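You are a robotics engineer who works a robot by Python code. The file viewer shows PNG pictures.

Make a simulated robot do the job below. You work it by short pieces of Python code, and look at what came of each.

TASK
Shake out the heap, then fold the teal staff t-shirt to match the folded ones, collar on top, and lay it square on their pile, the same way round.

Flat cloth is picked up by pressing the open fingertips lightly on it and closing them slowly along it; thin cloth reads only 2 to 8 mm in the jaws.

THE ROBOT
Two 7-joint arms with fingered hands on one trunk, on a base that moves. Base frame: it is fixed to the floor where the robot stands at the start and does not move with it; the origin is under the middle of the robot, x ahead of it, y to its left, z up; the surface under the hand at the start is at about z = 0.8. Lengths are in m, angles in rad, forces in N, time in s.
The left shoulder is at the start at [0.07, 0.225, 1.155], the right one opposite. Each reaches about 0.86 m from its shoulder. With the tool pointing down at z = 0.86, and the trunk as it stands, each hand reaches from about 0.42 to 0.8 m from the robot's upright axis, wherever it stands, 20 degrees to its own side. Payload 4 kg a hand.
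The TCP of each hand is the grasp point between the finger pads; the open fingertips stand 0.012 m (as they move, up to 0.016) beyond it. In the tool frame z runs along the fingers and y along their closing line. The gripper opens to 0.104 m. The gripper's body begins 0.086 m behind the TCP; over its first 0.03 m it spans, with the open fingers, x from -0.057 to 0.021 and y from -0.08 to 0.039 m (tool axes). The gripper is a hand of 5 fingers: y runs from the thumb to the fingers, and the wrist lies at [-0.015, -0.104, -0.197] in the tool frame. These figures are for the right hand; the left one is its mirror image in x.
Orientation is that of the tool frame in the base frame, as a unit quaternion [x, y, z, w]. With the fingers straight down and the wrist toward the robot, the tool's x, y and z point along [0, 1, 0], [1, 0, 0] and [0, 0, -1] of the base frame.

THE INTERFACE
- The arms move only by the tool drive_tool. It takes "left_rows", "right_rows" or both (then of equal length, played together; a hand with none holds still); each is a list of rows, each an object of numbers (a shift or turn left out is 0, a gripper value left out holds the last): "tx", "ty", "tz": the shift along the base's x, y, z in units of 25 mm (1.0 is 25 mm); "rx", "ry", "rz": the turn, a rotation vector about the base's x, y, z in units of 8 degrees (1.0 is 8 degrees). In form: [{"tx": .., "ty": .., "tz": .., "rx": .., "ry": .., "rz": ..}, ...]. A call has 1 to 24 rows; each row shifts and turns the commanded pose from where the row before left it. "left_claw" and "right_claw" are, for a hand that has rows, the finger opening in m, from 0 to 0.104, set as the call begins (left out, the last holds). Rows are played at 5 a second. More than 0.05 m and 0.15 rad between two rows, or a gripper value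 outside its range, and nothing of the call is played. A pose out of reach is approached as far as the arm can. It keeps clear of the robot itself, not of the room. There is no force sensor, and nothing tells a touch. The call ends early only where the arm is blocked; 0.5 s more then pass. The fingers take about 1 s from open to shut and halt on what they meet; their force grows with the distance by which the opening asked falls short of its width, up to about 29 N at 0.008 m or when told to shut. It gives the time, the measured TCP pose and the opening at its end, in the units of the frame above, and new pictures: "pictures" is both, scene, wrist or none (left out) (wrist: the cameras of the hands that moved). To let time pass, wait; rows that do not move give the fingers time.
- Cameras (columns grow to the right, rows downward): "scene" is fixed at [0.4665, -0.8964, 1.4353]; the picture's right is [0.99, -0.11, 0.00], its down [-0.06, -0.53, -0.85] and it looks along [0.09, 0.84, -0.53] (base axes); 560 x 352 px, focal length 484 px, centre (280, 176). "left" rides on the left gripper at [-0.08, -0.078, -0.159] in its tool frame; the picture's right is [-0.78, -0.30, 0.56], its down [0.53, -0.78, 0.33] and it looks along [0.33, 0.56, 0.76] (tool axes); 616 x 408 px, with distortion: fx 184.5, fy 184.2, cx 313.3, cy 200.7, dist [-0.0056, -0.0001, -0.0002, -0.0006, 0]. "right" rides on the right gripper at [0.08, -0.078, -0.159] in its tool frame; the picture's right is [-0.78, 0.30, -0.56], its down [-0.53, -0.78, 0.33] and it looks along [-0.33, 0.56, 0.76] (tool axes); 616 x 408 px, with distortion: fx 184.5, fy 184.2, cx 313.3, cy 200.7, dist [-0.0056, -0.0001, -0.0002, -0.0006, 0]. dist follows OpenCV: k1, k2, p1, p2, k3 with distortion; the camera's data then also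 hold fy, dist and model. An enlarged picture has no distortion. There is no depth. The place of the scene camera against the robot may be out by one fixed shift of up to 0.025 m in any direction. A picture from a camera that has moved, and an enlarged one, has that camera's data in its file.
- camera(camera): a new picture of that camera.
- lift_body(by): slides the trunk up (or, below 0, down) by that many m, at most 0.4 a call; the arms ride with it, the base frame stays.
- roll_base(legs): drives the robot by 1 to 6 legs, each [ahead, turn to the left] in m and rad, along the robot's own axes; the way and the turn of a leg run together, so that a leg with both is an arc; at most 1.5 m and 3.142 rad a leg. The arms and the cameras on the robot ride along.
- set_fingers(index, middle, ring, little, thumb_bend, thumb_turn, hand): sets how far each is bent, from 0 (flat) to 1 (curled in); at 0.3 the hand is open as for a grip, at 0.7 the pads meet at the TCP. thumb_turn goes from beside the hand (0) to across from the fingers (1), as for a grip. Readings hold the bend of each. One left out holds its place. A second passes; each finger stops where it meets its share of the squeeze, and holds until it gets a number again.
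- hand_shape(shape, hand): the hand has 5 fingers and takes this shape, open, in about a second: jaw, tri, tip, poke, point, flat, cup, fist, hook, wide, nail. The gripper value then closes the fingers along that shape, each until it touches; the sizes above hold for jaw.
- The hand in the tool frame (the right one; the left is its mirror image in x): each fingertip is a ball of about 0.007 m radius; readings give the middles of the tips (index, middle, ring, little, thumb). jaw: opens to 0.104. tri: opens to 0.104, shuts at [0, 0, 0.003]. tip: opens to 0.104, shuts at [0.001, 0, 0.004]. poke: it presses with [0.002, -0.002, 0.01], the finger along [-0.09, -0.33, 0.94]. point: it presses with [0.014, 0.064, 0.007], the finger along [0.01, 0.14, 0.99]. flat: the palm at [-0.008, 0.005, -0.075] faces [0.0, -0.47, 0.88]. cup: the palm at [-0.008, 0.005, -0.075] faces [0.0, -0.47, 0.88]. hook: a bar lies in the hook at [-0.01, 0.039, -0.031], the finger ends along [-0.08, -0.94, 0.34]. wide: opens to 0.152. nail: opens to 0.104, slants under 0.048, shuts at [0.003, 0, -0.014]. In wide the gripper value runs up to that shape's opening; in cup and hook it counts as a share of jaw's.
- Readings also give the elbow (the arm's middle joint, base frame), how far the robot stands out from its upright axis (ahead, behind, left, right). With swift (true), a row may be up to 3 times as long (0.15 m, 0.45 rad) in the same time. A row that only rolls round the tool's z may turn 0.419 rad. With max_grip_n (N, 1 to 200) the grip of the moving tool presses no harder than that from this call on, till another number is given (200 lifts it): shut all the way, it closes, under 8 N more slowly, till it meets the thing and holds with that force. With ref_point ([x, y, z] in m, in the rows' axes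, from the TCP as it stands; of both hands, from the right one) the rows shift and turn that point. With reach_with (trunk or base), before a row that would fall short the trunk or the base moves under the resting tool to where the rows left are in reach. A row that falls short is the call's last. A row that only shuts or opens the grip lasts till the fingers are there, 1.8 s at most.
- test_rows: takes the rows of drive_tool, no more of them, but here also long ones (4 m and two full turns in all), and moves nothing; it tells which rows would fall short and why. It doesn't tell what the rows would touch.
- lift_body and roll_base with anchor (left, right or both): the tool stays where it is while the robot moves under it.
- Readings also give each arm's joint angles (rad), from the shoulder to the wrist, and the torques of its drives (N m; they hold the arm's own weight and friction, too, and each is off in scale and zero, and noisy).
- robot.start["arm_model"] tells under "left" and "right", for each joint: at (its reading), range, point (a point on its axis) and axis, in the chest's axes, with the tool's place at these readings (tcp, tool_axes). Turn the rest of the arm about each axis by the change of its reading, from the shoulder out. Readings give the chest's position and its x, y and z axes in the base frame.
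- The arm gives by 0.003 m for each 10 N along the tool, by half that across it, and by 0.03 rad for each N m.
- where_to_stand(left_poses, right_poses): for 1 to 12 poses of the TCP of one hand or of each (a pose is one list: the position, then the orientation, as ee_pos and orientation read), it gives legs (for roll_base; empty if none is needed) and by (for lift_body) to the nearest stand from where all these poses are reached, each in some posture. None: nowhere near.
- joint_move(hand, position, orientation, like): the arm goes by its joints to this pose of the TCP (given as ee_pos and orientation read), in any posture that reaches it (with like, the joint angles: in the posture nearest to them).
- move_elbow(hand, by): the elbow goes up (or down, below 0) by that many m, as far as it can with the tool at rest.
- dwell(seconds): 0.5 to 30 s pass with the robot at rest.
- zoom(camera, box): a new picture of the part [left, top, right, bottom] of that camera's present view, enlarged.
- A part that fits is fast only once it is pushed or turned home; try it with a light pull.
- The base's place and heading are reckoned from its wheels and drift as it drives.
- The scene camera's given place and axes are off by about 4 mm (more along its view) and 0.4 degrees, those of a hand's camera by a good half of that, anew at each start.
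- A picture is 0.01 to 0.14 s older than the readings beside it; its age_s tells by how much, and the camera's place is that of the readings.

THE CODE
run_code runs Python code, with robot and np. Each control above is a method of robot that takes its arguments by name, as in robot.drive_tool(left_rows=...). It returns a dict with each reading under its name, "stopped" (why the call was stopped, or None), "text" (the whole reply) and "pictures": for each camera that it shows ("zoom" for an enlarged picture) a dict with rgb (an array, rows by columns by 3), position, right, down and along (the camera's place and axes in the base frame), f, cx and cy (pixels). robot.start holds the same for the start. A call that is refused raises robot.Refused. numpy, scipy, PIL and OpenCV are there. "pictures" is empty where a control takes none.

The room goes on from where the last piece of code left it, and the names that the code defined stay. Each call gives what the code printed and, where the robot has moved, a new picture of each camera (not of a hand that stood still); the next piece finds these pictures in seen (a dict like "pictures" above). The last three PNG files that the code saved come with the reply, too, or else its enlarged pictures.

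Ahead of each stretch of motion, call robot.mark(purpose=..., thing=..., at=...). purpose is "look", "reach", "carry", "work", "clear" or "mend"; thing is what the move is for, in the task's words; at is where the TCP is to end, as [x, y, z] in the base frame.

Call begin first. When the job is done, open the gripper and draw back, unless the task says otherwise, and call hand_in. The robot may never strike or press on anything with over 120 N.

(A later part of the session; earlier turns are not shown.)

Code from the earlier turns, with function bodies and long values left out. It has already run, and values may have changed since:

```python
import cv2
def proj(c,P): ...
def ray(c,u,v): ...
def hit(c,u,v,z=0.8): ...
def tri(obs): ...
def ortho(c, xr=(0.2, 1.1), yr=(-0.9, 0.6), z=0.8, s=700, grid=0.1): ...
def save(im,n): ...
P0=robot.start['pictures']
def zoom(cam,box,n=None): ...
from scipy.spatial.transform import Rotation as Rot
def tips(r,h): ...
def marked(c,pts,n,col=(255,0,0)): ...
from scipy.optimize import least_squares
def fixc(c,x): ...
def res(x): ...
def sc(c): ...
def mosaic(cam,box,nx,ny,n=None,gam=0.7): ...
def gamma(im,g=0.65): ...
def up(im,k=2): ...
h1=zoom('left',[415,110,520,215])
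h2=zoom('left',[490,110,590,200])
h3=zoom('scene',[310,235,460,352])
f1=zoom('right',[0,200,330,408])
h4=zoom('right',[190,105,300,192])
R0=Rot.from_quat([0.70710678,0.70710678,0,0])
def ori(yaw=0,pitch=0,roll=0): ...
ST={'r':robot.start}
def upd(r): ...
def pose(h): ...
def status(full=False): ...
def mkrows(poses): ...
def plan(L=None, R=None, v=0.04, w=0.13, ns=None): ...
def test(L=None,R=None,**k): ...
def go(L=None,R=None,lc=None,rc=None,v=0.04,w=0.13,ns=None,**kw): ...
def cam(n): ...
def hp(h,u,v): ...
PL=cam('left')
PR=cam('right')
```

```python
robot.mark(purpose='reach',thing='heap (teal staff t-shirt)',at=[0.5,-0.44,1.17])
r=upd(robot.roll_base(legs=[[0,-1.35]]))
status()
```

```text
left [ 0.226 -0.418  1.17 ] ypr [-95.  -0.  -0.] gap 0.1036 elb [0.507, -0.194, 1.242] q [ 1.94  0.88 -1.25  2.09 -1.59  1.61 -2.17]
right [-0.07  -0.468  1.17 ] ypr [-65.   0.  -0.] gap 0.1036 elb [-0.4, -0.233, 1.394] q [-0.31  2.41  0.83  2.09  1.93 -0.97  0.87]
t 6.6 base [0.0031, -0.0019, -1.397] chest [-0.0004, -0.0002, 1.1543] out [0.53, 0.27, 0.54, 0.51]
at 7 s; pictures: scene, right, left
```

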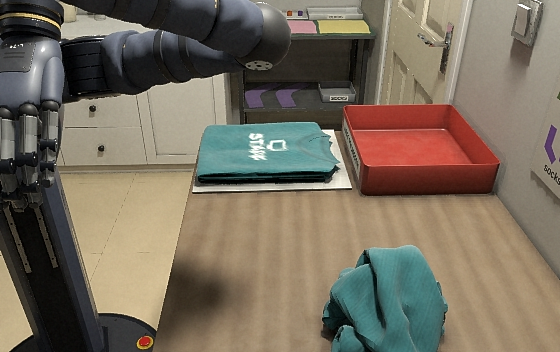

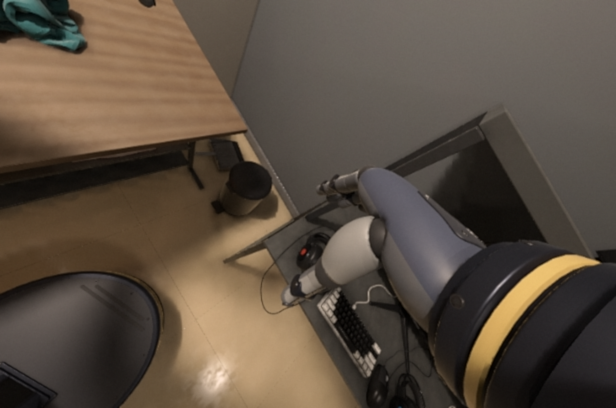

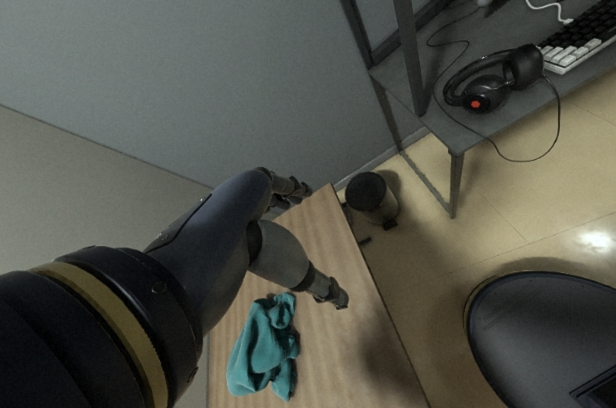

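```python
A=cam('left');B=cam('right')
print('desk corner',tri([(A,457,153),(B,263,241)]))
print('leg foot',tri([(A,452,217),(B,224,261)]))
print('table corner',tri([(A,331,184),(B,247,128)]))
a=zoom('left',[320,0,616,196]);save(gamma(a['rgb']),'a.png')
b=zoom('right',[250,80,616,322]);save(gamma(b['rgb']),'b.png')
c=zoom('right',[0,90,300,290]);save(gamma(c['rgb'],0.5),'c.png')
for z in (0.72,):
    print('post base',hit(A,420,113,z),'back',hit(A,370,70,z))
```

```text
desk corner (array([-0.07770649, -0.57672878,  0.77203562]), [array([0.1, 0.1]), array([ 0.1, -0.1])])
leg foot (array([-0.0875574 , -0.58888708,  0.05023521]), [array([0.2, 0.2]), array([ 0.2, -0.2])])
table corner (array([ 0.25607604, -0.74383839,  0.81403761]), [array([-1., -1.]), array([-1.2,  0.9])])
post base [-0.13688626 -0.80599453  0.72      ] back [-0.17851528 -1.19752248  0.72      ]
at 7 s; pictures: a.png, b.png, c.png
```

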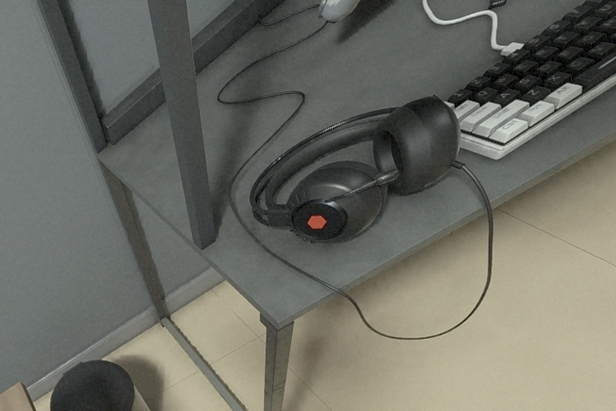

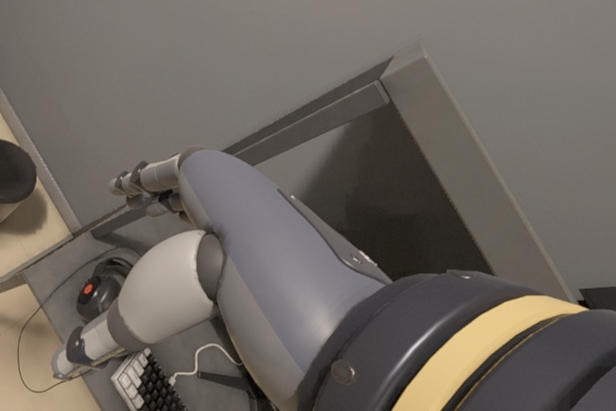

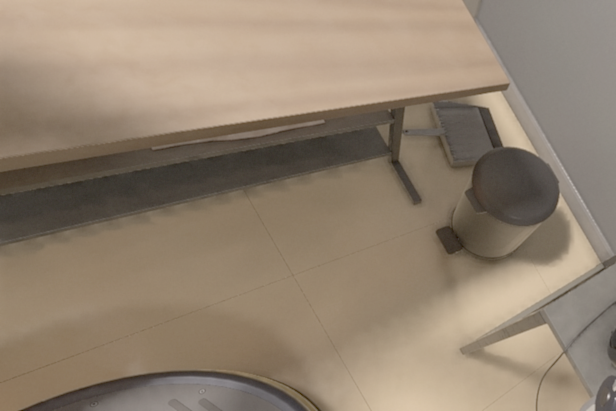

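```python
robot.mark(purpose='reach',thing='heap (teal staff t-shirt)',at=[0.52,-0.42,1.17])
r=upd(robot.roll_base(legs=[[0.14,0],[0.125,0.45],[0,0.83]]))
status()
A=cam('left');B=cam('right')
save(ortho(A,xr=(0.1,1.2),yr=(-1.0,0.7),s=600,z=0.805),'a.png');save(ortho(B,xr=(0.1,1.2),yr=(-1.0,0.7),s=600,z=0.805),'b.png')
```

```text
left [ 0.533 -0.142  1.17 ] ypr [-20.  -0.   0.] gap 0.1036 elb [0.389, 0.188, 1.242] q [ 1.94  0.88 -1.25  2.09 -1.59  1.61 -2.17]
right [ 0.505 -0.441  1.17 ] ypr [10.  0. -0.] gap 0.1036 elb [0.194, -0.699, 1.394] q [-0.31  2.41  0.82  2.09  1.93 -0.97  0.87]
t 11.5 base [0.0716, -0.2545, -0.085] chest [0.0711, -0.2537, 1.1542] out [0.53, 0.27, 0.54, 0.51]
at 12 s; pictures: scene, right, left, a.png, b.png
```

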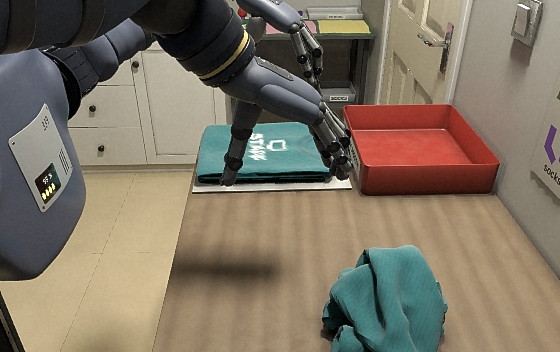

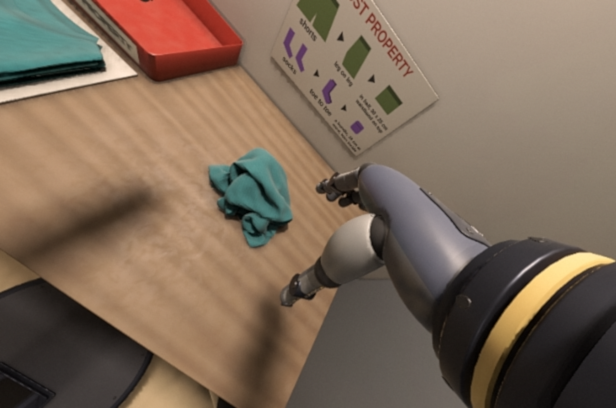

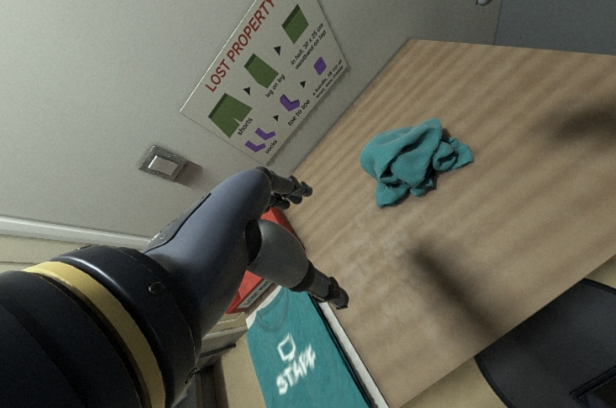

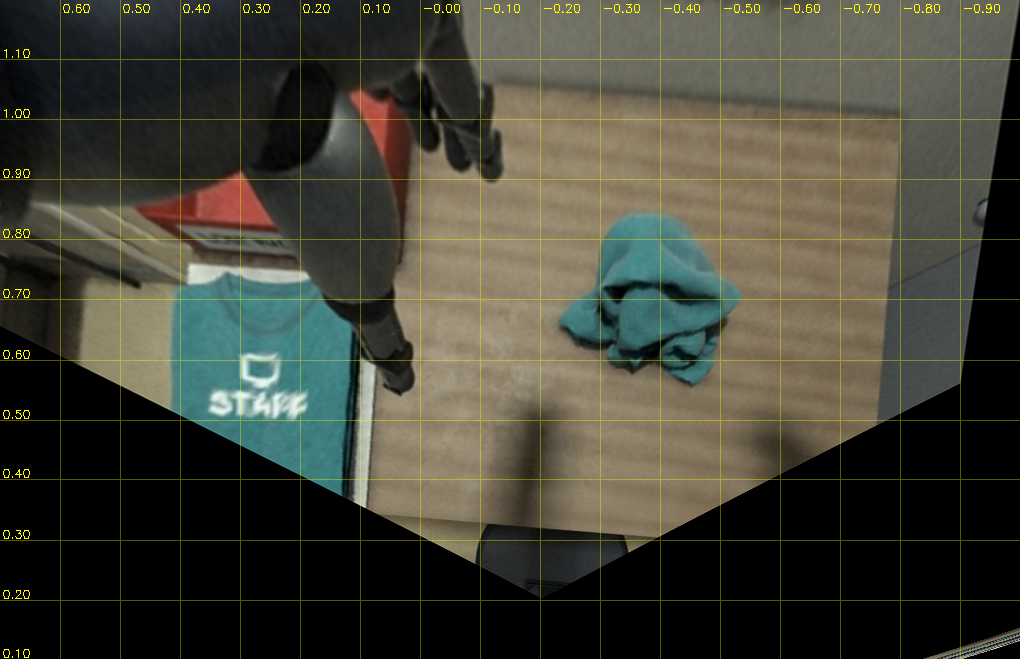

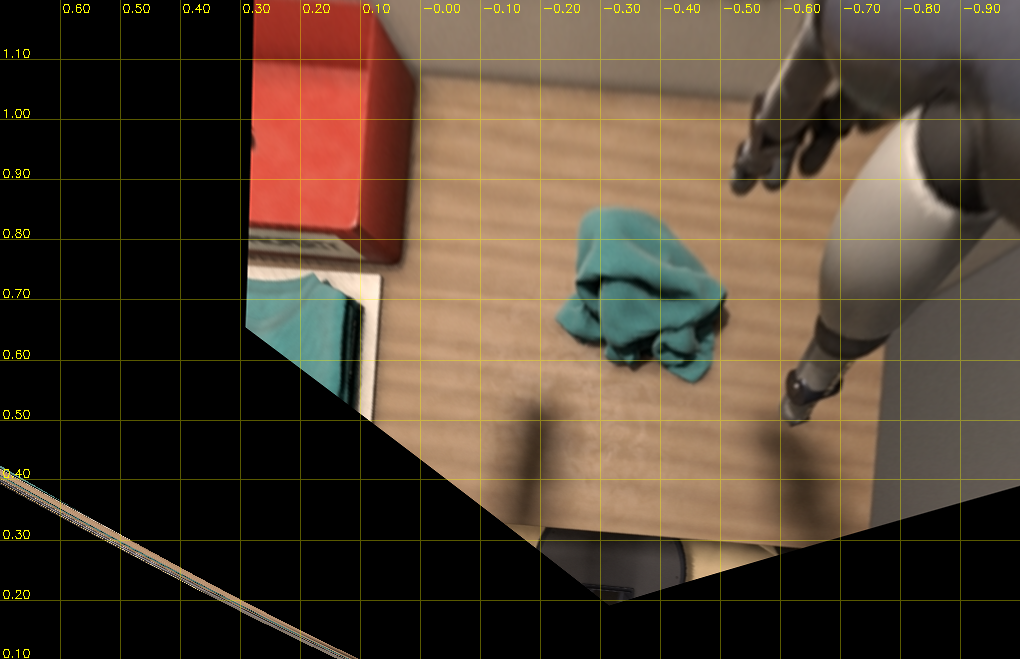

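```python
a=zoom('left',[360,110,480,215]);b=zoom('right',[195,145,305,250])
save(up(gamma(a['rgb']),1.6),'a.png');save(up(gamma(b['rgb']),1.6),'b.png')
ta=zoom('left',[340,190,500,330]);tb=zoom('right',[70,150,230,290])
def hp_(im):
    g=cv2.cvtColor(im,cv2.COLOR_RGB2GRAY).astype(np.float32)
    return cv2.GaussianBlur(g,(0,0),2)-cv2.GaussianBlur(g,(0,0),10)
for z in np.arange(0.79,0.822,0.003):
    i1=hp_(ortho(ta,(0.54,0.72),(-0.21,-0.05),z,1000,0));i2=hp_(ortho(tb,(0.54,0.72),(-0.21,-0.05),z,1000,0))
    m=cv2.matchTemplate(i1,i2[12:-12,12:-12],cv2.TM_CCOEFF_NORMED);_,mx,_,loc=cv2.minMaxLoc(m)
    print(round(z,3),round(float(m[12,12]),2),round(mx,2),np.array(loc)-12)
```

```text
0.79 -0.0 0.15 [-11   1]
0.793 -0.02 0.15 [-12   1]
0.796 -0.03 0.14 [-12   0]
0.799 -0.04 0.13 [-12  -1]
0.802 -0.04 0.13 [-12  -2]
0.805 -0.04 0.13 [-12  -3]
0.808 -0.04 0.12 [-12  -4]
0.811 -0.03 0.11 [-12  -5]
0.814 -0.03 0.1 [-12  -5]
0.817 -0.02 0.09 [-12  -6]
0.82 -0.01 0.07 [-12  -8]
at 12 s; pictures: a.png, b.png
```

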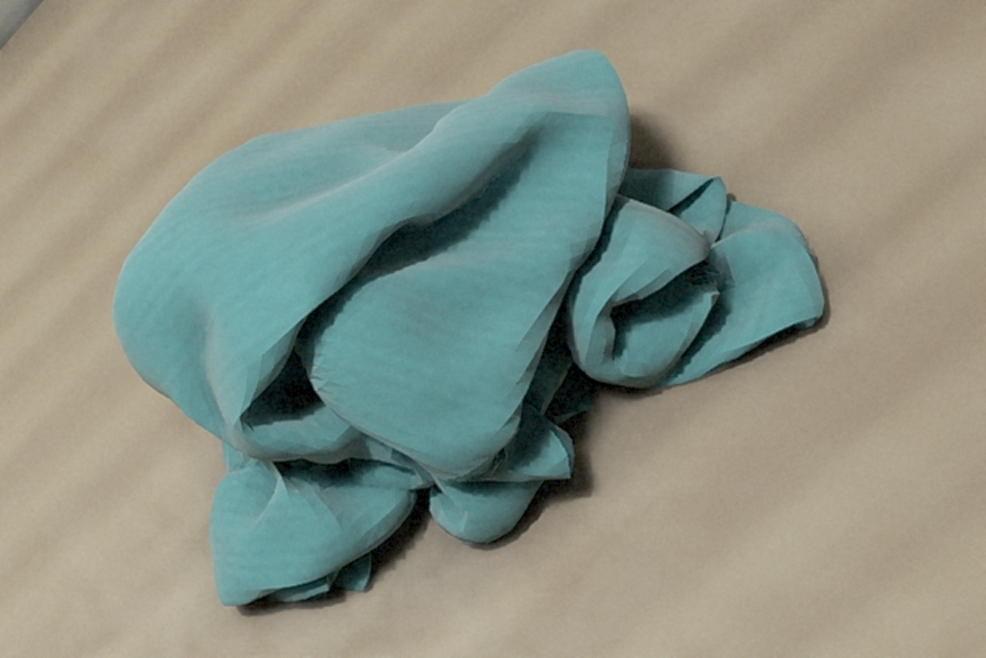

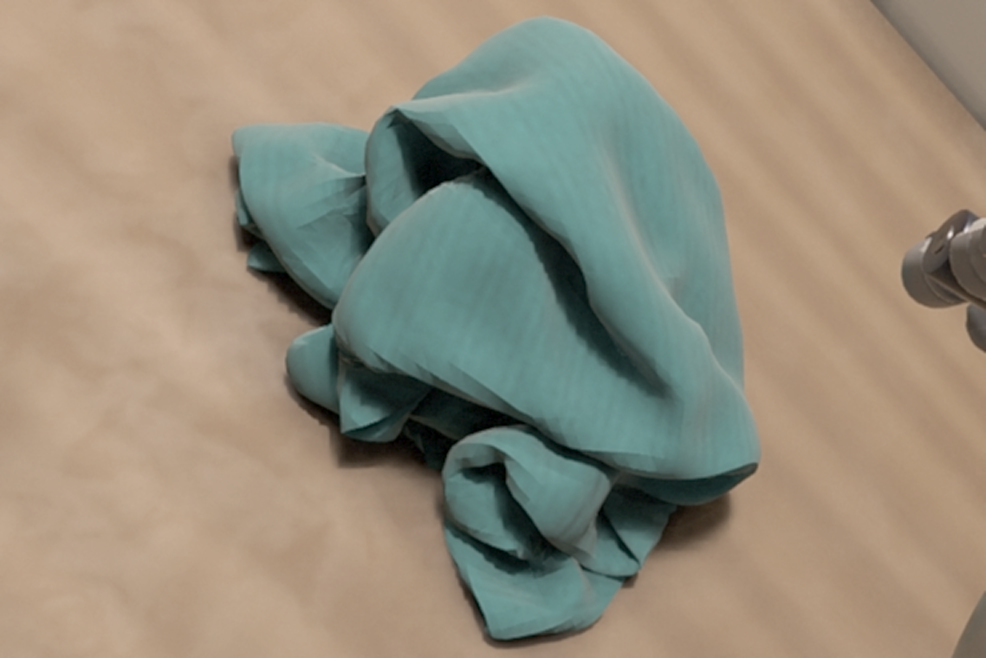

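```python
print('shadow',tri([hp(a,591,496),hp(b,336,465)]))
print('mid tip',tri([hp(a,570,478),hp(b,341,432)]))
print('left tip',tri([hp(a,222,604),hp(b,234,133)]))
print('left tip2',tri([hp(a,366,589),hp(b,248,266)]))
print('left crease',tri([hp(a,280,490),hp(b,337,170)]))
print('right tip',tri([hp(a,815,325),hp(b,495,638)]))
print('right tip2',tri([hp(a,720,178),hp(b,640,568)]))
print('ring',tri([hp(a,612,308),hp(b,505,460)]))
print('top left',tri([hp(a,240,425),hp(b,392,108)]))
for z in np.arange(0.79,0.822,0.003):
    i1=hp_(ortho(ta,(0.60,0.70),(-0.16,-0.05),z,1000,0));i2=hp_(ortho(tb,(0.60,0.70),(-0.16,-0.05),z,1000,0))
    m=cv2.matchTemplate(i1,i2[8:-8,8:-8],cv2.TM_CCOEFF_NORMED);_,mx,_,loc=cv2.minMaxLoc(m)
    print(round(z,3),round(float(m[8,8]),2),round(mx,2),np.array(loc)-8)
save(np.hstack([ortho(a,(0.52,0.82),(-0.52,-0.18),0.82,1600,0.05),ortho(b,(0.52,0.82),(-0.52,-0.18),0.82,1600,0.05)]),'a.png')
```

```text
shadow (array([ 0.57964883, -0.35601909,  0.79921029]), [array([-1.7, -1.3]), array([-1.5,  1.3])])
mid tip (array([ 0.58214756, -0.34938225,  0.82856552]), [array([-1.9, -1.5]), array([-1.7,  1.4])])
left tip (array([ 0.66130071, -0.22877845,  0.81710218]), [array([-0.3, -0.3]), array([-0.3,  0.2])])
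left tip2 (array([ 0.62117635, -0.27239967,  0.80686972]), [array([-1.7, -1.5]), array([-1.8,  1.4])])
left crease (array([ 0.65379017, -0.27769553,  0.86614751]), [array([-0.7, -0.6]), array([-0.7,  0.6])])
right tip (array([ 0.56197654, -0.45650382,  0.7971391 ]), [array([-2.8, -1.9]), array([-2.,  2.])])
right tip2 (array([ 0.61966624, -0.48691762,  0.82162942]), [array([-1.8, -1.3]), array([-1.4,  1.3])])
ring (array([ 0.6050595 , -0.40558387,  0.85641648]), [array([-2.3, -1.8]), array([-2. ,  1.7])])
top left (array([ 0.66435292, -0.28254134,  0.91168459]), [array([-2. , -1.9]), array([-2.2,  1.8])])
0.79 0.05 0.12 [ 0 -8]
0.793 0.04 0.11 [-2 -8]
0.796 0.03 0.11 [-3 -7]
0.799 0.02 0.1 [-3 -8]
0.802 0.01 0.09 [-4 -8]
0.805 0.01 0.08 [-4 -8]
0.808 0.01 0.07 [-4 -8]
0.811 0.01 0.05 [-4 -8]
0.814 0.01 0.04 [-8 -7]
0.817 -0.0 0.04 [-8 -7]
0.82 -0.02 0.03 [-8 -6]
at 12 s; pictures: a.png
```

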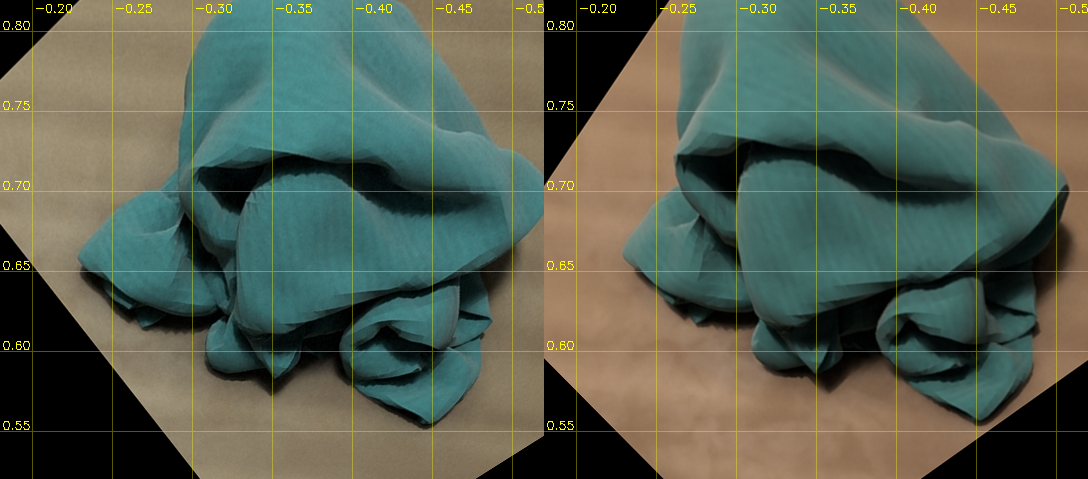

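```python
Lw=[([0.655,-0.245,0.90],ori(-22)),([0.658,-0.252,0.816],ori(-22))]
Rw=[([0.58,-0.468,0.90],ori(20)),([0.584,-0.462,0.815],ori(20))]
test(L=Lw,R=Rw)
robot.mark(purpose='reach',thing='heap (teal staff t-shirt)',at=[0.584,-0.462,0.815])
go(L=Lw,R=Rw,lc=0.095,rc=0.075,v=[0.045,0.025])
status()
```

```text
right hand would fall short: row 11 (row 11: joint 1, 2 at its end (1 is at the shoulder); short by 0.006 m and 0.0 rad; another posture of the arm reaches the last pose; with reach_with the robot looks for a place from which the rows are in reach)
left fingertips at the last pose, as now bent (base frame): [[0.709, -0.28, 0.813], [0.716, -0.265, 0.812], [0.724, -0.25, 0.816], [0.726, -0.235, 0.835], [0.603, -0.231, 0.814]]
right fingertips at the last pose, as now bent (base frame): [[0.637, -0.438, 0.811], [0.643, -0.454, 0.81], [0.649, -0.47, 0.814], [0.652, -0.485, 0.833], [0.529, -0.484, 0.812]]
right off by [-0.0005 -0.0024  0.0059]
left [ 0.658 -0.253  0.816] ypr [-22.   0.  -0.] gap 0.0948 elb [0.458, 0.086, 1.074] q [ 1.3   0.52 -1.65  1.67 -2.41  1.02 -2.04]
right [ 0.584 -0.464  0.821] ypr [20. -0.  0.] gap 0.0724 elb [0.368, -0.68, 1.251] q [-1.16  2.56  0.53  1.94  0.53 -0.43  1.68]
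t 14.9 base [0.0716, -0.2545, -0.085] chest [0.0711, -0.2533, 1.1542] out [0.66, 0.27, 0.44, 0.48]
at 15 s; pictures: scene, right, left
```

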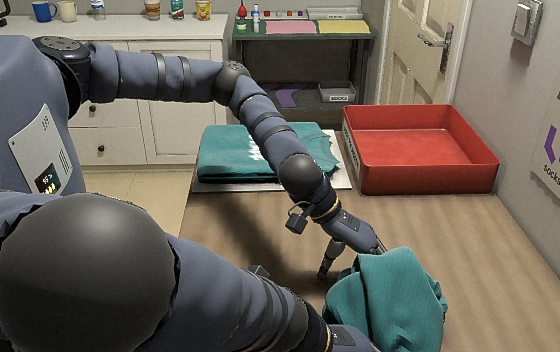

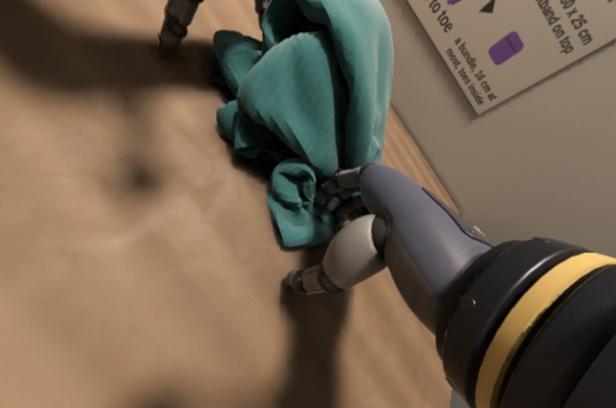

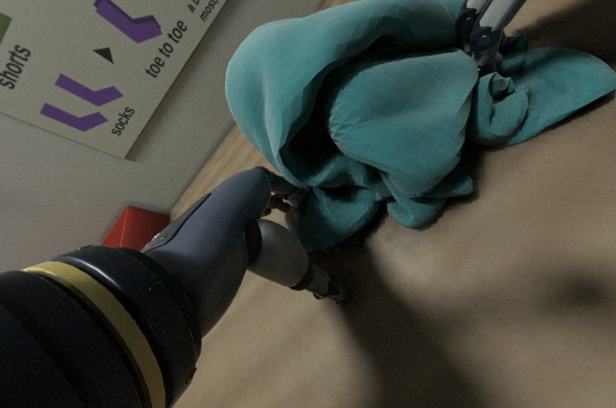

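```python
AM=robot.start['arm_model']
def fk(h,q,r=None):
    r=r or ST['r'];m=AM[h];R=np.eye(3);t=np.zeros(3);pts=[]
    for i in range(7):
        p=np.array(m['point'][i]);pts.append(R@p+t)
        Ri=Rot.from_rotvec(np.array(m['axis'][i])/np.linalg.norm(m['axis'][i])*(q[i]-m['at'][i])).as_matrix()
        t=t+R@(p-Ri@p);R=R@Ri
    C=np.array(r['chest axes']).T;c=np.array(r['chest position'])
    return c+C@(R@np.array(m['tcp'])+t),Rot.from_matrix(C@R@np.array(m['tool_axes']).T),np.array(pts)@C.T+c
def ik(h,p,Rt,q0,r=None,wq=0.002,margin=0.03):
    rg=np.array(AM[h]['range']);lo,hi=rg[:,0]+margin,rg[:,1]-margin;q0=np.clip(q0,lo+1e-4,hi-1e-4)
    def f(q):
        a,Ra,_=fk(h,q,r);return np.r_[a-p,0.3*(Ra*Rt.inv()).as_rotvec(),wq*(q-q0)]
    s=least_squares(f,q0,bounds=(lo,hi),max_nfev=80);return s.x,np.linalg.norm(s.fun[:6])
for h in('left','right'):
    a,Ra,pts=fk(h,ST['r'][h+'_joint angles']);print(a.round(3),pts[3].round(3),(Ra*pose(h)[1].inv()).magnitude())
rng=np.random.default_rng(0)
def allik(h,p,Rt,n=25,r=None):
    rg=np.array(AM[h]['range']);out=[]
    for i in range(n):
        q,e=ik(h,np.array(p),Rt,rng.uniform(rg[:,0],rg[:,1])*0.8,r,wq=0.0005)
        if e<0.002: out.append(q)
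    return sorted(out,key=lambda q:q[0])
for q in allik('right',[0.584,-0.462,0.9],ori(20),30): print(q.round(2),fk('right',q)[2][3].round(2))
print(np.round(AM['right']['range'],2))
```

```text
[ 0.658 -0.252  0.816] [0.457 0.087 1.074] 0.0007263074900972972
[ 0.583 -0.464  0.821] [ 0.368 -0.68   1.25 ] 0.0017657259085460738
[-1.12  2.35  0.81  2.02  1.03 -0.62  1.1 ] [ 0.32 -0.73  1.25]
[ 0.46 -0.02 -0.    2.02  0.25 -1.86 -0.28] [ 0.28 -0.49  0.87]
[ 0.46  0.05 -0.05  2.02 -2.83  1.84  2.93] [ 0.28 -0.51  0.87]
[ 0.46  0.05 -0.05  2.02 -2.83  1.84  2.93] [ 0.28 -0.51  0.87]
[ 0.46  0.06 -0.05  2.02 -2.82  1.84  2.94] [ 0.28 -0.52  0.87]
[ 0.46  0.09 -0.08  2.02 -2.79  1.83  2.97] [ 0.28 -0.53  0.87]
[ 0.46  0.09 -0.08  2.02 -2.79  1.83  2.97] [ 0.28 -0.53  0.87]
[ 0.47  0.17 -0.14  2.02  0.42 -1.8  -0.09] [ 0.28 -0.55  0.87]
[ 0.49 -0.31  0.21  2.02 -0.03 -1.9  -0.61] [ 0.29 -0.4   0.88]
[ 0.51  0.34 -0.27  2.02  0.55 -1.71  0.08] [ 0.28 -0.6   0.89]
[ 0.74  0.73 -0.7   2.02  0.82 -1.41  0.43] [ 0.28 -0.71  0.98]
[ 0.96  0.87 -1.    2.02  0.91 -1.25  0.58] [ 0.29 -0.74  1.03]
[ 1.04  0.89 -1.1   2.02 -2.21  1.2  -2.52] [ 0.29 -0.75  1.05]
[ 1.09  0.91 -1.16  2.02 -2.2   1.17 -2.5 ] [ 0.29 -0.75  1.06]
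[ 1.25  0.94 -1.37  2.02  0.97 -1.08  0.71] [ 0.3  -0.76  1.09]
[ 1.59  0.94 -1.78  2.02 -2.12  0.91 -2.29] [ 0.31 -0.76  1.15]
[ 1.7   0.92 -1.92  2.02 -2.11  0.84 -2.24] [ 0.31 -0.75  1.18]
[ 2.16  0.67 -2.54  2.02  0.98 -0.48  1.27] [ 0.33 -0.7   1.29]
[[-1.15  2.97]
 [-0.4   2.57]
 [-2.57  2.57]
 [ 0.03  2.51]
 [-2.86  2.86]
 [-2.01  2.01]
 [-3.    3.  ]]
at 15 s; pictures: none, as the robot has not moved
```

```python
def shut(L=False,R=False,f=7):
    a={}
    if L:a.update(left_rows=[{}],left_claw=0.0)
    if R:a.update(right_rows=[{}],right_claw=0.0)
    r=upd(robot.drive_tool(max_grip_n=f,**a));print('gaps',r['left_finger_gap'],r['right_finger_gap'],'t',r['time_s']);return r
shut(True,True)
robot.mark(purpose='work',thing='heap (teal staff t-shirt): lift and shake out',at=[0.58,-0.52,1.05])
go(L=[(None,None),([0.63,-0.24,0.90],None),([0.60,-0.18,1.05],ori(-20,10))],R=[(None,None),([0.584,-0.47,0.90],None),([0.58,-0.52,1.05],ori(15,10))],lc=0,rc=0,max_grip_n=200,ns=[2,0,0],v=[0.03,0.03,0.04])
status()
```

```text
gaps 0.0205 0.0 t 17.9
left [ 0.599 -0.18   1.05 ] ypr [-20.  10.   0.] gap 0.0 elb [0.411, 0.18, 1.177] q [ 1.66  0.86 -1.41  2.17 -2.12  1.33 -2.03]
right [ 0.58  -0.519  1.05 ] ypr [15. 10.  0.] gap 0.0 elb [0.217, -0.745, 1.333] q [-0.51  2.25  0.5   2.12  1.34 -0.52  0.93]
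t 21.5 base [0.0716, -0.2545, -0.085] chest [0.0714, -0.2534, 1.1545] out [0.57, 0.27, 0.53, 0.56]
at 22 s; pictures: scene, right, left
```

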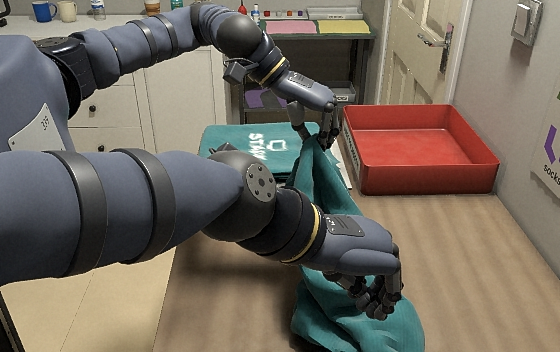

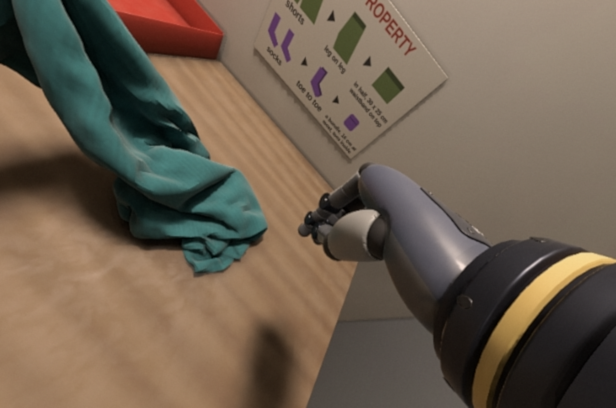

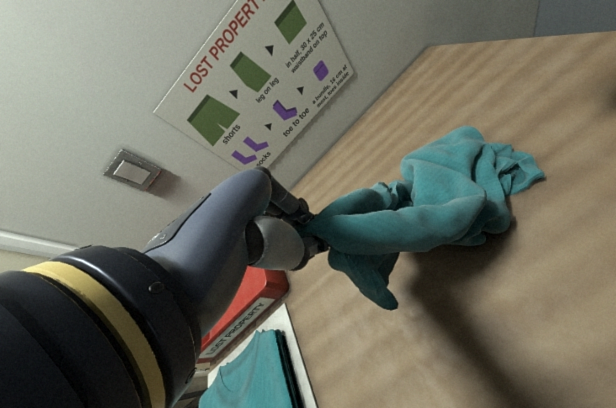

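```python
a=zoom('left',[270,150,450,320]);save(up(gamma(a['rgb']),1.5),'a.png')
b=zoom('left',[380,110,560,260]);save(up(gamma(b['rgb']),1.5),'b.png')
c=zoom('scene',[255,90,385,220]);save(up(gamma(c['rgb']),1.5),'c.png')
print(ST['r']['left_bend'],ST['r']['left_fingertips'],ST['r']['right_bend'],ST['r']['right_fingertips'])
```

```text
[0.68, 0.71, 0.72, 0.72, 0.7, 1.0] [[-0.0072, 0.0048, 0.0048], [0.0115, 0.0022, 0.0053], [0.0268, 0.0002, 0.0002], [0.0428, 0.0018, -0.0121], [0.0001, -0.0078, 0.0043]] [0.71, 0.72, 0.71, 0.71, 0.73, 1.0] [[0.0075, 0.0001, 0.0026], [-0.0102, 0.0009, 0.0031], [-0.0272, 0.0035, 0.0012], [-0.042, 0.0049, -0.0121], [-0.0009, 0.0081, -0.0017]]
at 26 s; pictures: a.png, b.png, c.png
```

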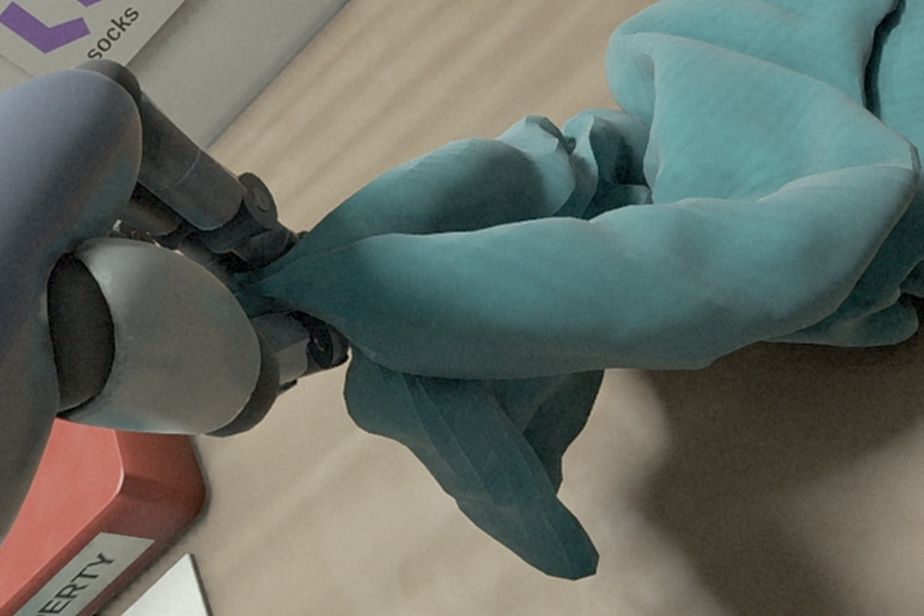

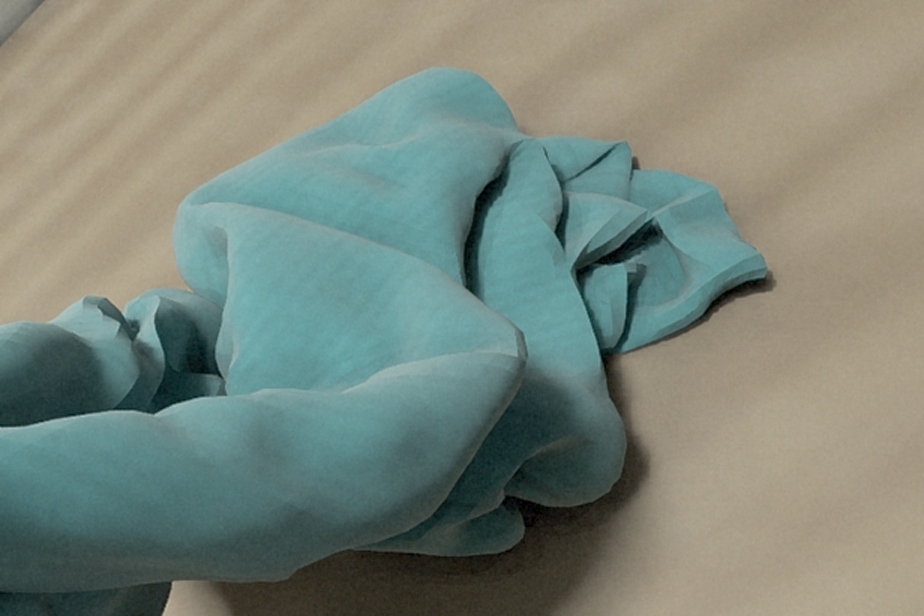

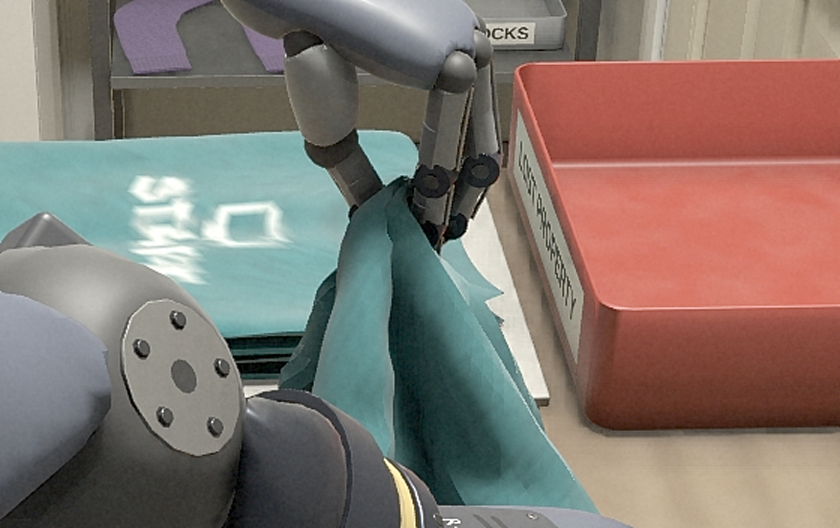

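```python
import copy
def with_trunk(dz):
    r=dict(ST['r']);r['chest position']=list(np.array(r['chest position'])+[0,0,dz]);return r
rr=with_trunk(0.2)
qn=np.array([1.2,0.9,-1.3,2.0,0.97,-1.1,0.7])
pt,Rt=np.array([0.50,-0.56,1.15]),ori(45,35)
q1,e=ik('right',pt,Rt,np.array([0.6,0.7,-0.8,2.0,0.97,-1.1,0.7]),rr);print(q1.round(2),e)
q0=np.array(ST['r']['right_joint angles'])
for s in np.linspace(0,1,9):
    a,Ra,pts=fk('right',q0+(q1-q0)*s,rr);print(a.round(2),pts[3].round(2),pts[5].round(2))
ql=np.array(ST['r']['left_joint angles'])
for pp in (10,30,50):
    q,e=ik('left',np.array([0.62,-0.25,1.6]),ori(-25,pp),ql,rr);print(pp,q.round(2),e,fk('left',q,rr)[2][3].round(2))
```

```text
[-0.05  0.6   0.41  2.1   1.59 -1.24 -0.72] 5.823365407452144e-05
[ 0.58 -0.52  1.25] [ 0.22 -0.74  1.53] [ 0.45 -0.57  1.43]
[ 0.57 -0.57  1.26] [ 0.18 -0.78  1.49] [ 0.44 -0.61  1.43]
[ 0.56 -0.61  1.25] [ 0.15 -0.8   1.44] [ 0.42 -0.65  1.42]
[ 0.54 -0.64  1.24] [ 0.12 -0.81  1.38] [ 0.4  -0.69  1.4 ]
[ 0.52 -0.65  1.22] [ 0.1  -0.81  1.31] [ 0.38 -0.71  1.38]
[ 0.51 -0.65  1.19] [ 0.09 -0.79  1.25] [ 0.37 -0.73  1.35]
[ 0.5  -0.63  1.17] [ 0.09 -0.77  1.19] [ 0.37 -0.73  1.32]
[ 0.5  -0.6   1.16] [ 0.09 -0.73  1.13] [ 0.37 -0.73  1.28]
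[ 0.5  -0.56  1.15] [ 0.11 -0.68  1.09] [ 0.37 -0.71  1.25]
10 [ 2.22  0.3  -1.13  1.14 -1.69  1.69 -2.58] 5.633598054721519e-05 [0.42 0.02 1.55]
30 [ 2.16  0.5  -1.15  1.56 -1.87  1.43 -2.36] 2.812376452747908e-05 [0.42 0.08 1.53]
50 [ 2.06  0.64 -1.17  1.88 -2.22  1.22 -2.11] 9.930737424879837e-06 [0.42 0.12 1.49]
at 26 s; pictures: none, as the robot has not moved
```

```python
robot.mark(purpose='work',thing='heap (teal staff t-shirt): lift and shake out',at=[0.62,-0.25,1.58])
upd(robot.lift_body(by=0.2))
go(L=[([0.62,-0.25,1.58],ori(-25,40))],lc=0,v=0.045)
pt,Rt=np.array([0.44,-0.54,1.12]),ori(35,25)
q1,e=ik('right',pt,Rt,np.array([0.3,0.6,-0.3,2.0,1.2,-1.2,0.0]));print(q1.round(2),e,fk('right',q1)[2][3])
robot.mark(purpose='mend',thing='right arm: leave the posture in which it fell short',at=pt.tolist())
upd(robot.joint_move(hand='right',position=pt.tolist(),orientation=Rt.as_quat().tolist(),like=q1.tolist()))
status()
```

```text
[-0.29  0.56  0.47  2.4   1.3  -1.22 -0.46] 3.428949900063697e-05 [ 0.04243363 -0.65903249  1.08519275]
left [ 0.619 -0.25   1.581] ypr [-25.  40.   0.] gap 0.0 elb [0.418, 0.113, 1.5] q [ 2.08  0.6  -1.16  1.8  -2.06  1.32 -2.2 ]
right [ 0.44 -0.54  1.12] ypr [35. 25. -0.] gap 0.0 elb [0.039, -0.665, 1.091] q [-0.31  0.58  0.46  2.41  1.3  -1.19 -0.45]
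t 35.4 base [0.0716, -0.2545, -0.085] chest [0.0713, -0.2533, 1.3545] out [0.57, 0.27, 0.47, 0.49]
at 36 s; pictures: scene, right, left
```

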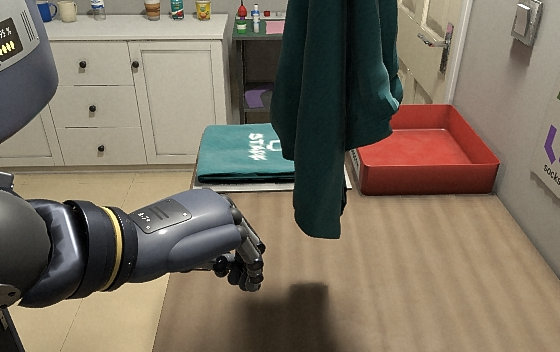

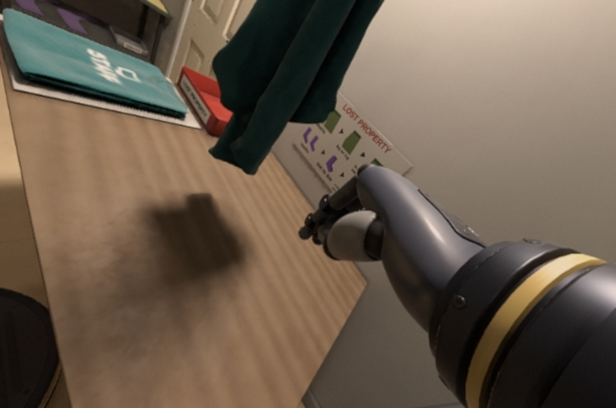

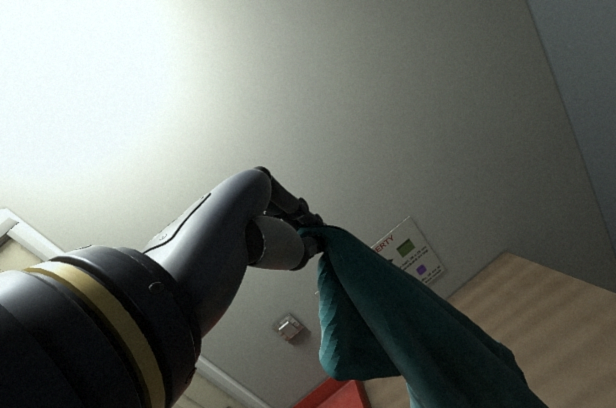

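```python
a=zoom('scene',[240,0,440,250]);save(up(gamma(a['rgb'],0.5),1.7),'a.png')
b=zoom('right',[170,0,400,185]);save(up(gamma(b['rgb'],0.45),1.6),'b.png')
c=zoom('left',[270,200,560,408]);save(up(gamma(c['rgb'],0.45),1.6),'c.png')
print(tri([(sc(seen['scene']),339,238),(seen['right'],252,175)]),tri([(sc(seen['scene']),298,234),(seen['right'],210,151)]))
```

```text
(array([ 0.62006114, -0.31766157,  0.96696612]), [array([-0.3,  2.2]), array([ 0.3, -1.3])]) (array([ 0.57010963, -0.2280912 ,  0.93232398]), [array([-0.1, -8.8]), array([-0.3,  6.3])])
at 36 s; pictures: a.png, b.png, c.png
```

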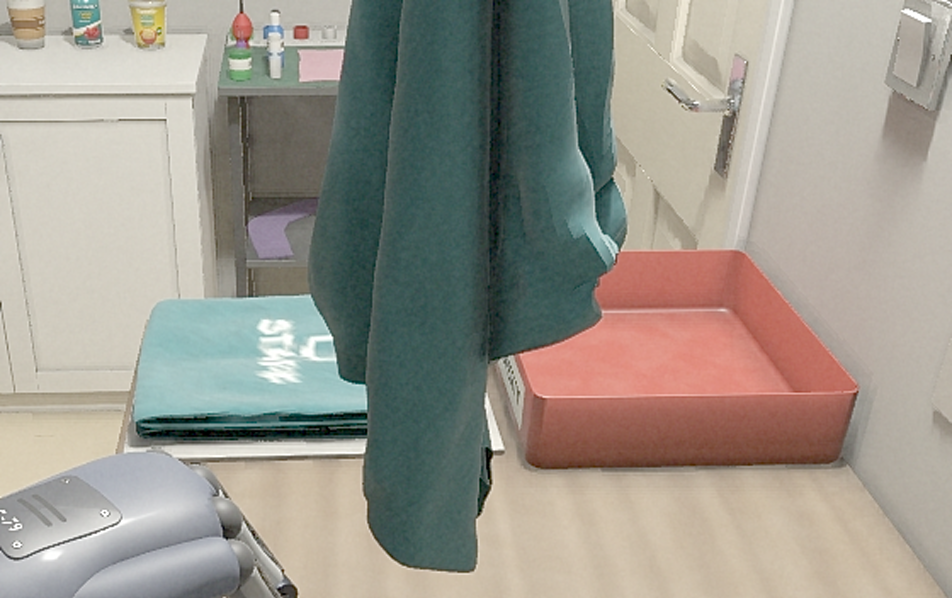

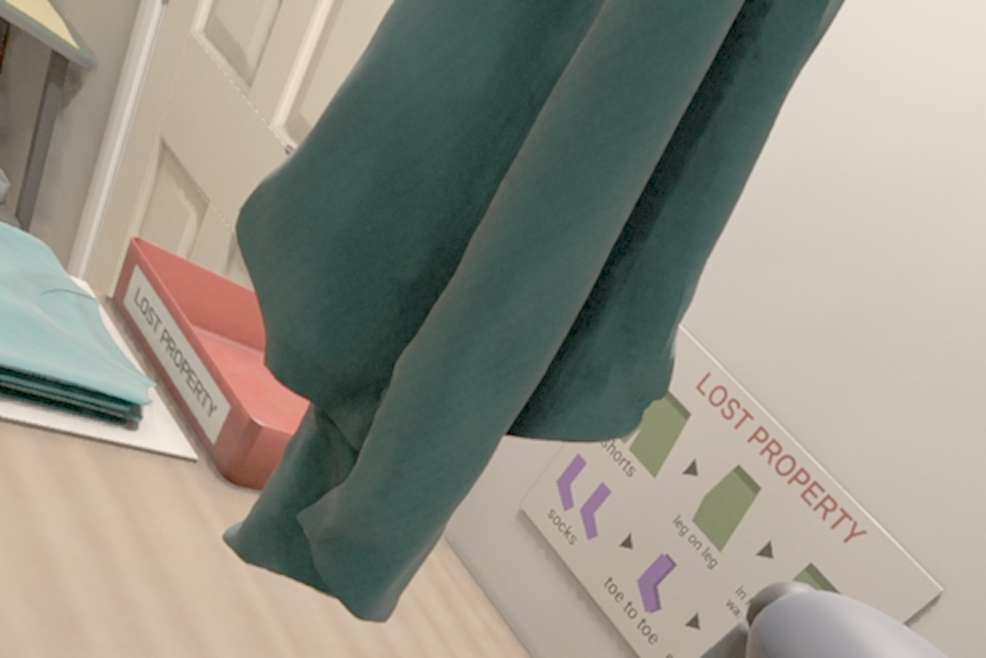

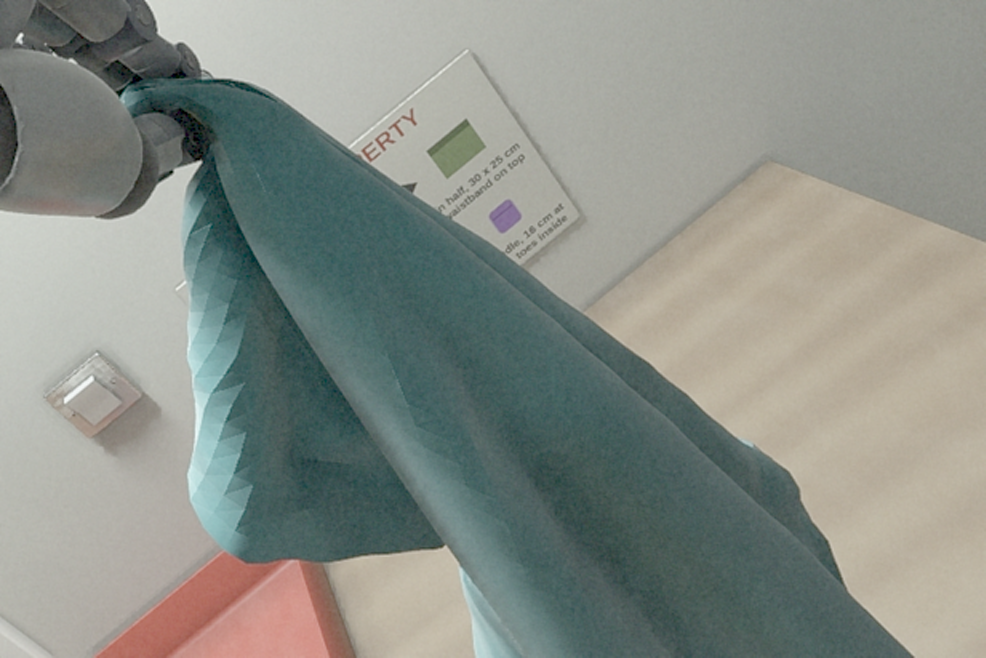

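```python
a=sc(zoom('scene',[270,150,370,250]));b=zoom('right',[195,105,295,185])
def epi(c1,pts,c2,im1,im2,k=1.6,rng_=(0.2,1.2)):
    cols=[(255,0,0),(255,255,0),(0,0,255),(255,0,255),(0,255,0),(255,128,0)]
    for (u,v),col in zip(pts,cols):
        cv2.circle(im1,(int(u),int(v)),4,col,1)
        d=ray(c1,u/k,v/k);P=c1['position']+np.linspace(*rng_,30)[:,None]*d
        uv=proj(c2,P)*k;uv=uv[np.abs(uv).max(1)<5000]
        cv2.polylines(im2,[uv.astype(np.int32)],False,col,1)
ia=up(gamma(a['rgb'],0.45),1.6);ib=up(gamma(b['rgb'],0.45),1.6)
b0=zoom('right',[170,0,400,185])
pts=[proj(b,b0['position']+ray(b0,u/1.6,v/1.6))*1.6 for u,v in[(385,620),(223,540),(300,517),(313,402)]]
print(pts)
epi(b,pts,a,ib,ia);save(ia,'a.png');save(ib,'b.png')
```

```text
[array([569.48181944, 570.77471503]), array([192.4334774 , 384.55802567]), array([371.6501615 , 331.01552814]), array([401.91140386,  63.31783065])]
at 36 s; pictures: a.png, b.png
```

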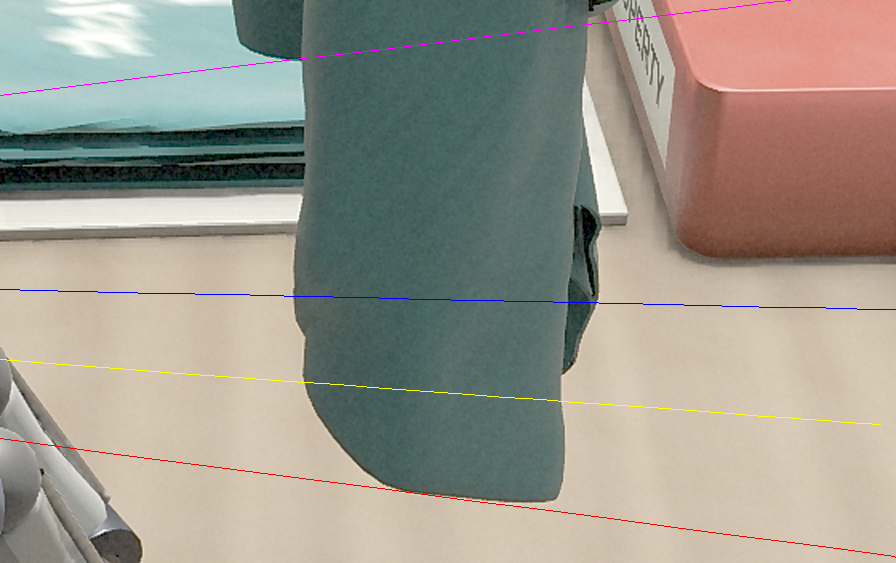

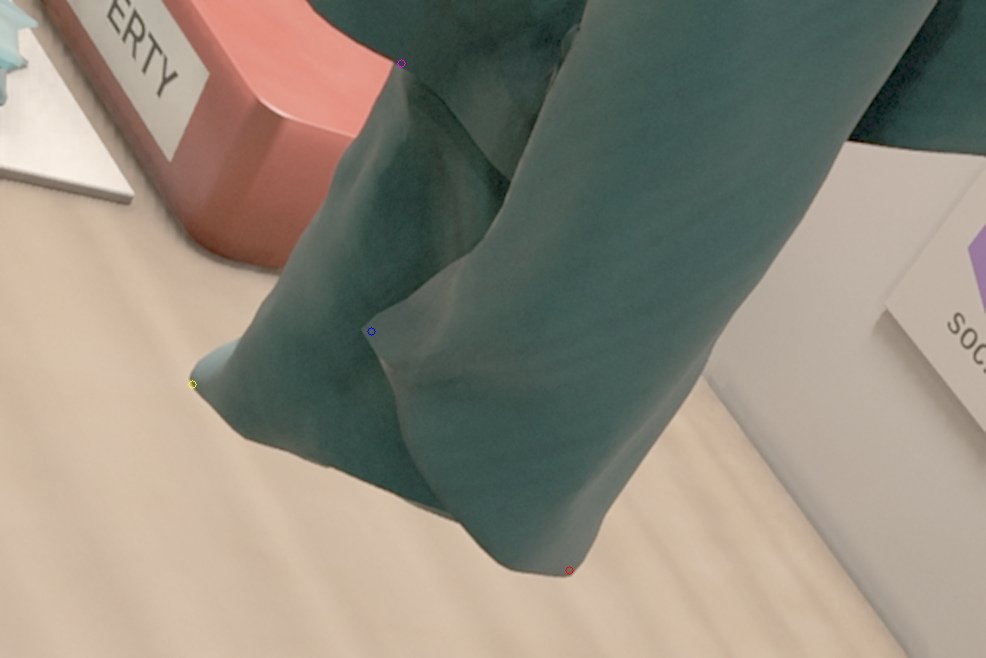

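```python
print('blue',tri([hp(b,362,328),hp(a,298,320)]))
print('red',tri([hp(b,569,571),hp(a,555,500)]))
print('red2',tri([hp(b,510,570),hp(a,400,490)]))
for u in (310,400,500,570): print('yellow',u,tri([hp(b,192,384),hp(a,u,382+(u-305)*0.073)]))
```

```text
blue (array([ 0.55420496, -0.27883631,  1.01182465]), [array([-0.8,  8.3]), array([ 0.1, -7.6])])
red (array([ 0.61862798, -0.32377878,  0.97270841]), [array([ 0.7, -3.2]), array([-0.4,  3.7])])
red2 (array([ 0.57273942, -0.33982492,  0.99274322]), [array([ 0.9, -4.1]), array([-0.6,  4.3])])
yellow 310 (array([ 0.56687962, -0.21966623,  0.94209038]), [array([0.1, 0.1]), array([ 0., -0.])])
yellow 400 (array([ 0.60322009, -0.17727777,  0.9053708 ]), [array([0.1, 0.1]), array([0., 0.])])
yellow 500 (array([ 0.65006461, -0.1226371 ,  0.85803757]), [array([0.1, 0.1]), array([0., 0.])])
yellow 570 (array([ 0.68784881, -0.07856461,  0.81985919]), [array([0.1, 0. ]), array([0., 0.])])
at 36 s; pictures: none, as the robot has not moved
```

```python
Rg=ori(-12,0,70)
Rw=[([0.565,-0.42,1.04],Rg),([0.592,-0.305,1.01],Rg)]
test(R=Rw)
def simq(h,W,r=None):
    q=np.array(ST['r'][h+'_joint angles']);p0,Ra=pose(h)
    for p,Rb in W:
        p=np.array(p,float);Rb=Rb if Rb is not None else Ra;rv=(Rb*Ra.inv()).as_rotvec()
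        for s in (0.25,0.5,0.75,1): q,e=ik(h,p0+(p-p0)*s,Rot.from_rotvec(rv*s)*Ra,q,r)
        print(h,p,q.round(2),'err',round(e,4),'elb',fk(h,q,r)[2][3].round(2));p0,Ra=p,Rb
simq('right',Rw+[([0.6,-0.58,1.38],ori(15,25,40))])
```

```text
every row is in reach
right fingertips at the last pose, as now bent (base frame): [[0.591, -0.301, 1.015], [0.593, -0.306, 0.998], [0.595, -0.314, 0.984], [0.592, -0.331, 0.974], [0.602, -0.312, 1.01]]
right [ 0.565 -0.42   1.04 ] [-0.03  0.09  0.16  1.87  1.15 -1.05  0.3 ] err 0.0 elb [ 0.13 -0.52  1.03]
right [ 0.592 -0.305  1.01 ] [-0.   -0.12 -0.03  1.76  0.92 -0.89  0.28] err 0.0 elb [ 0.14 -0.45  1.03]
right [ 0.6  -0.58  1.38] [ 0.91  0.58  0.2   1.63  1.46 -1.66  0.18] err 0.0 elb [ 0.33 -0.69  1.2 ]
at 36 s; pictures: scene
```

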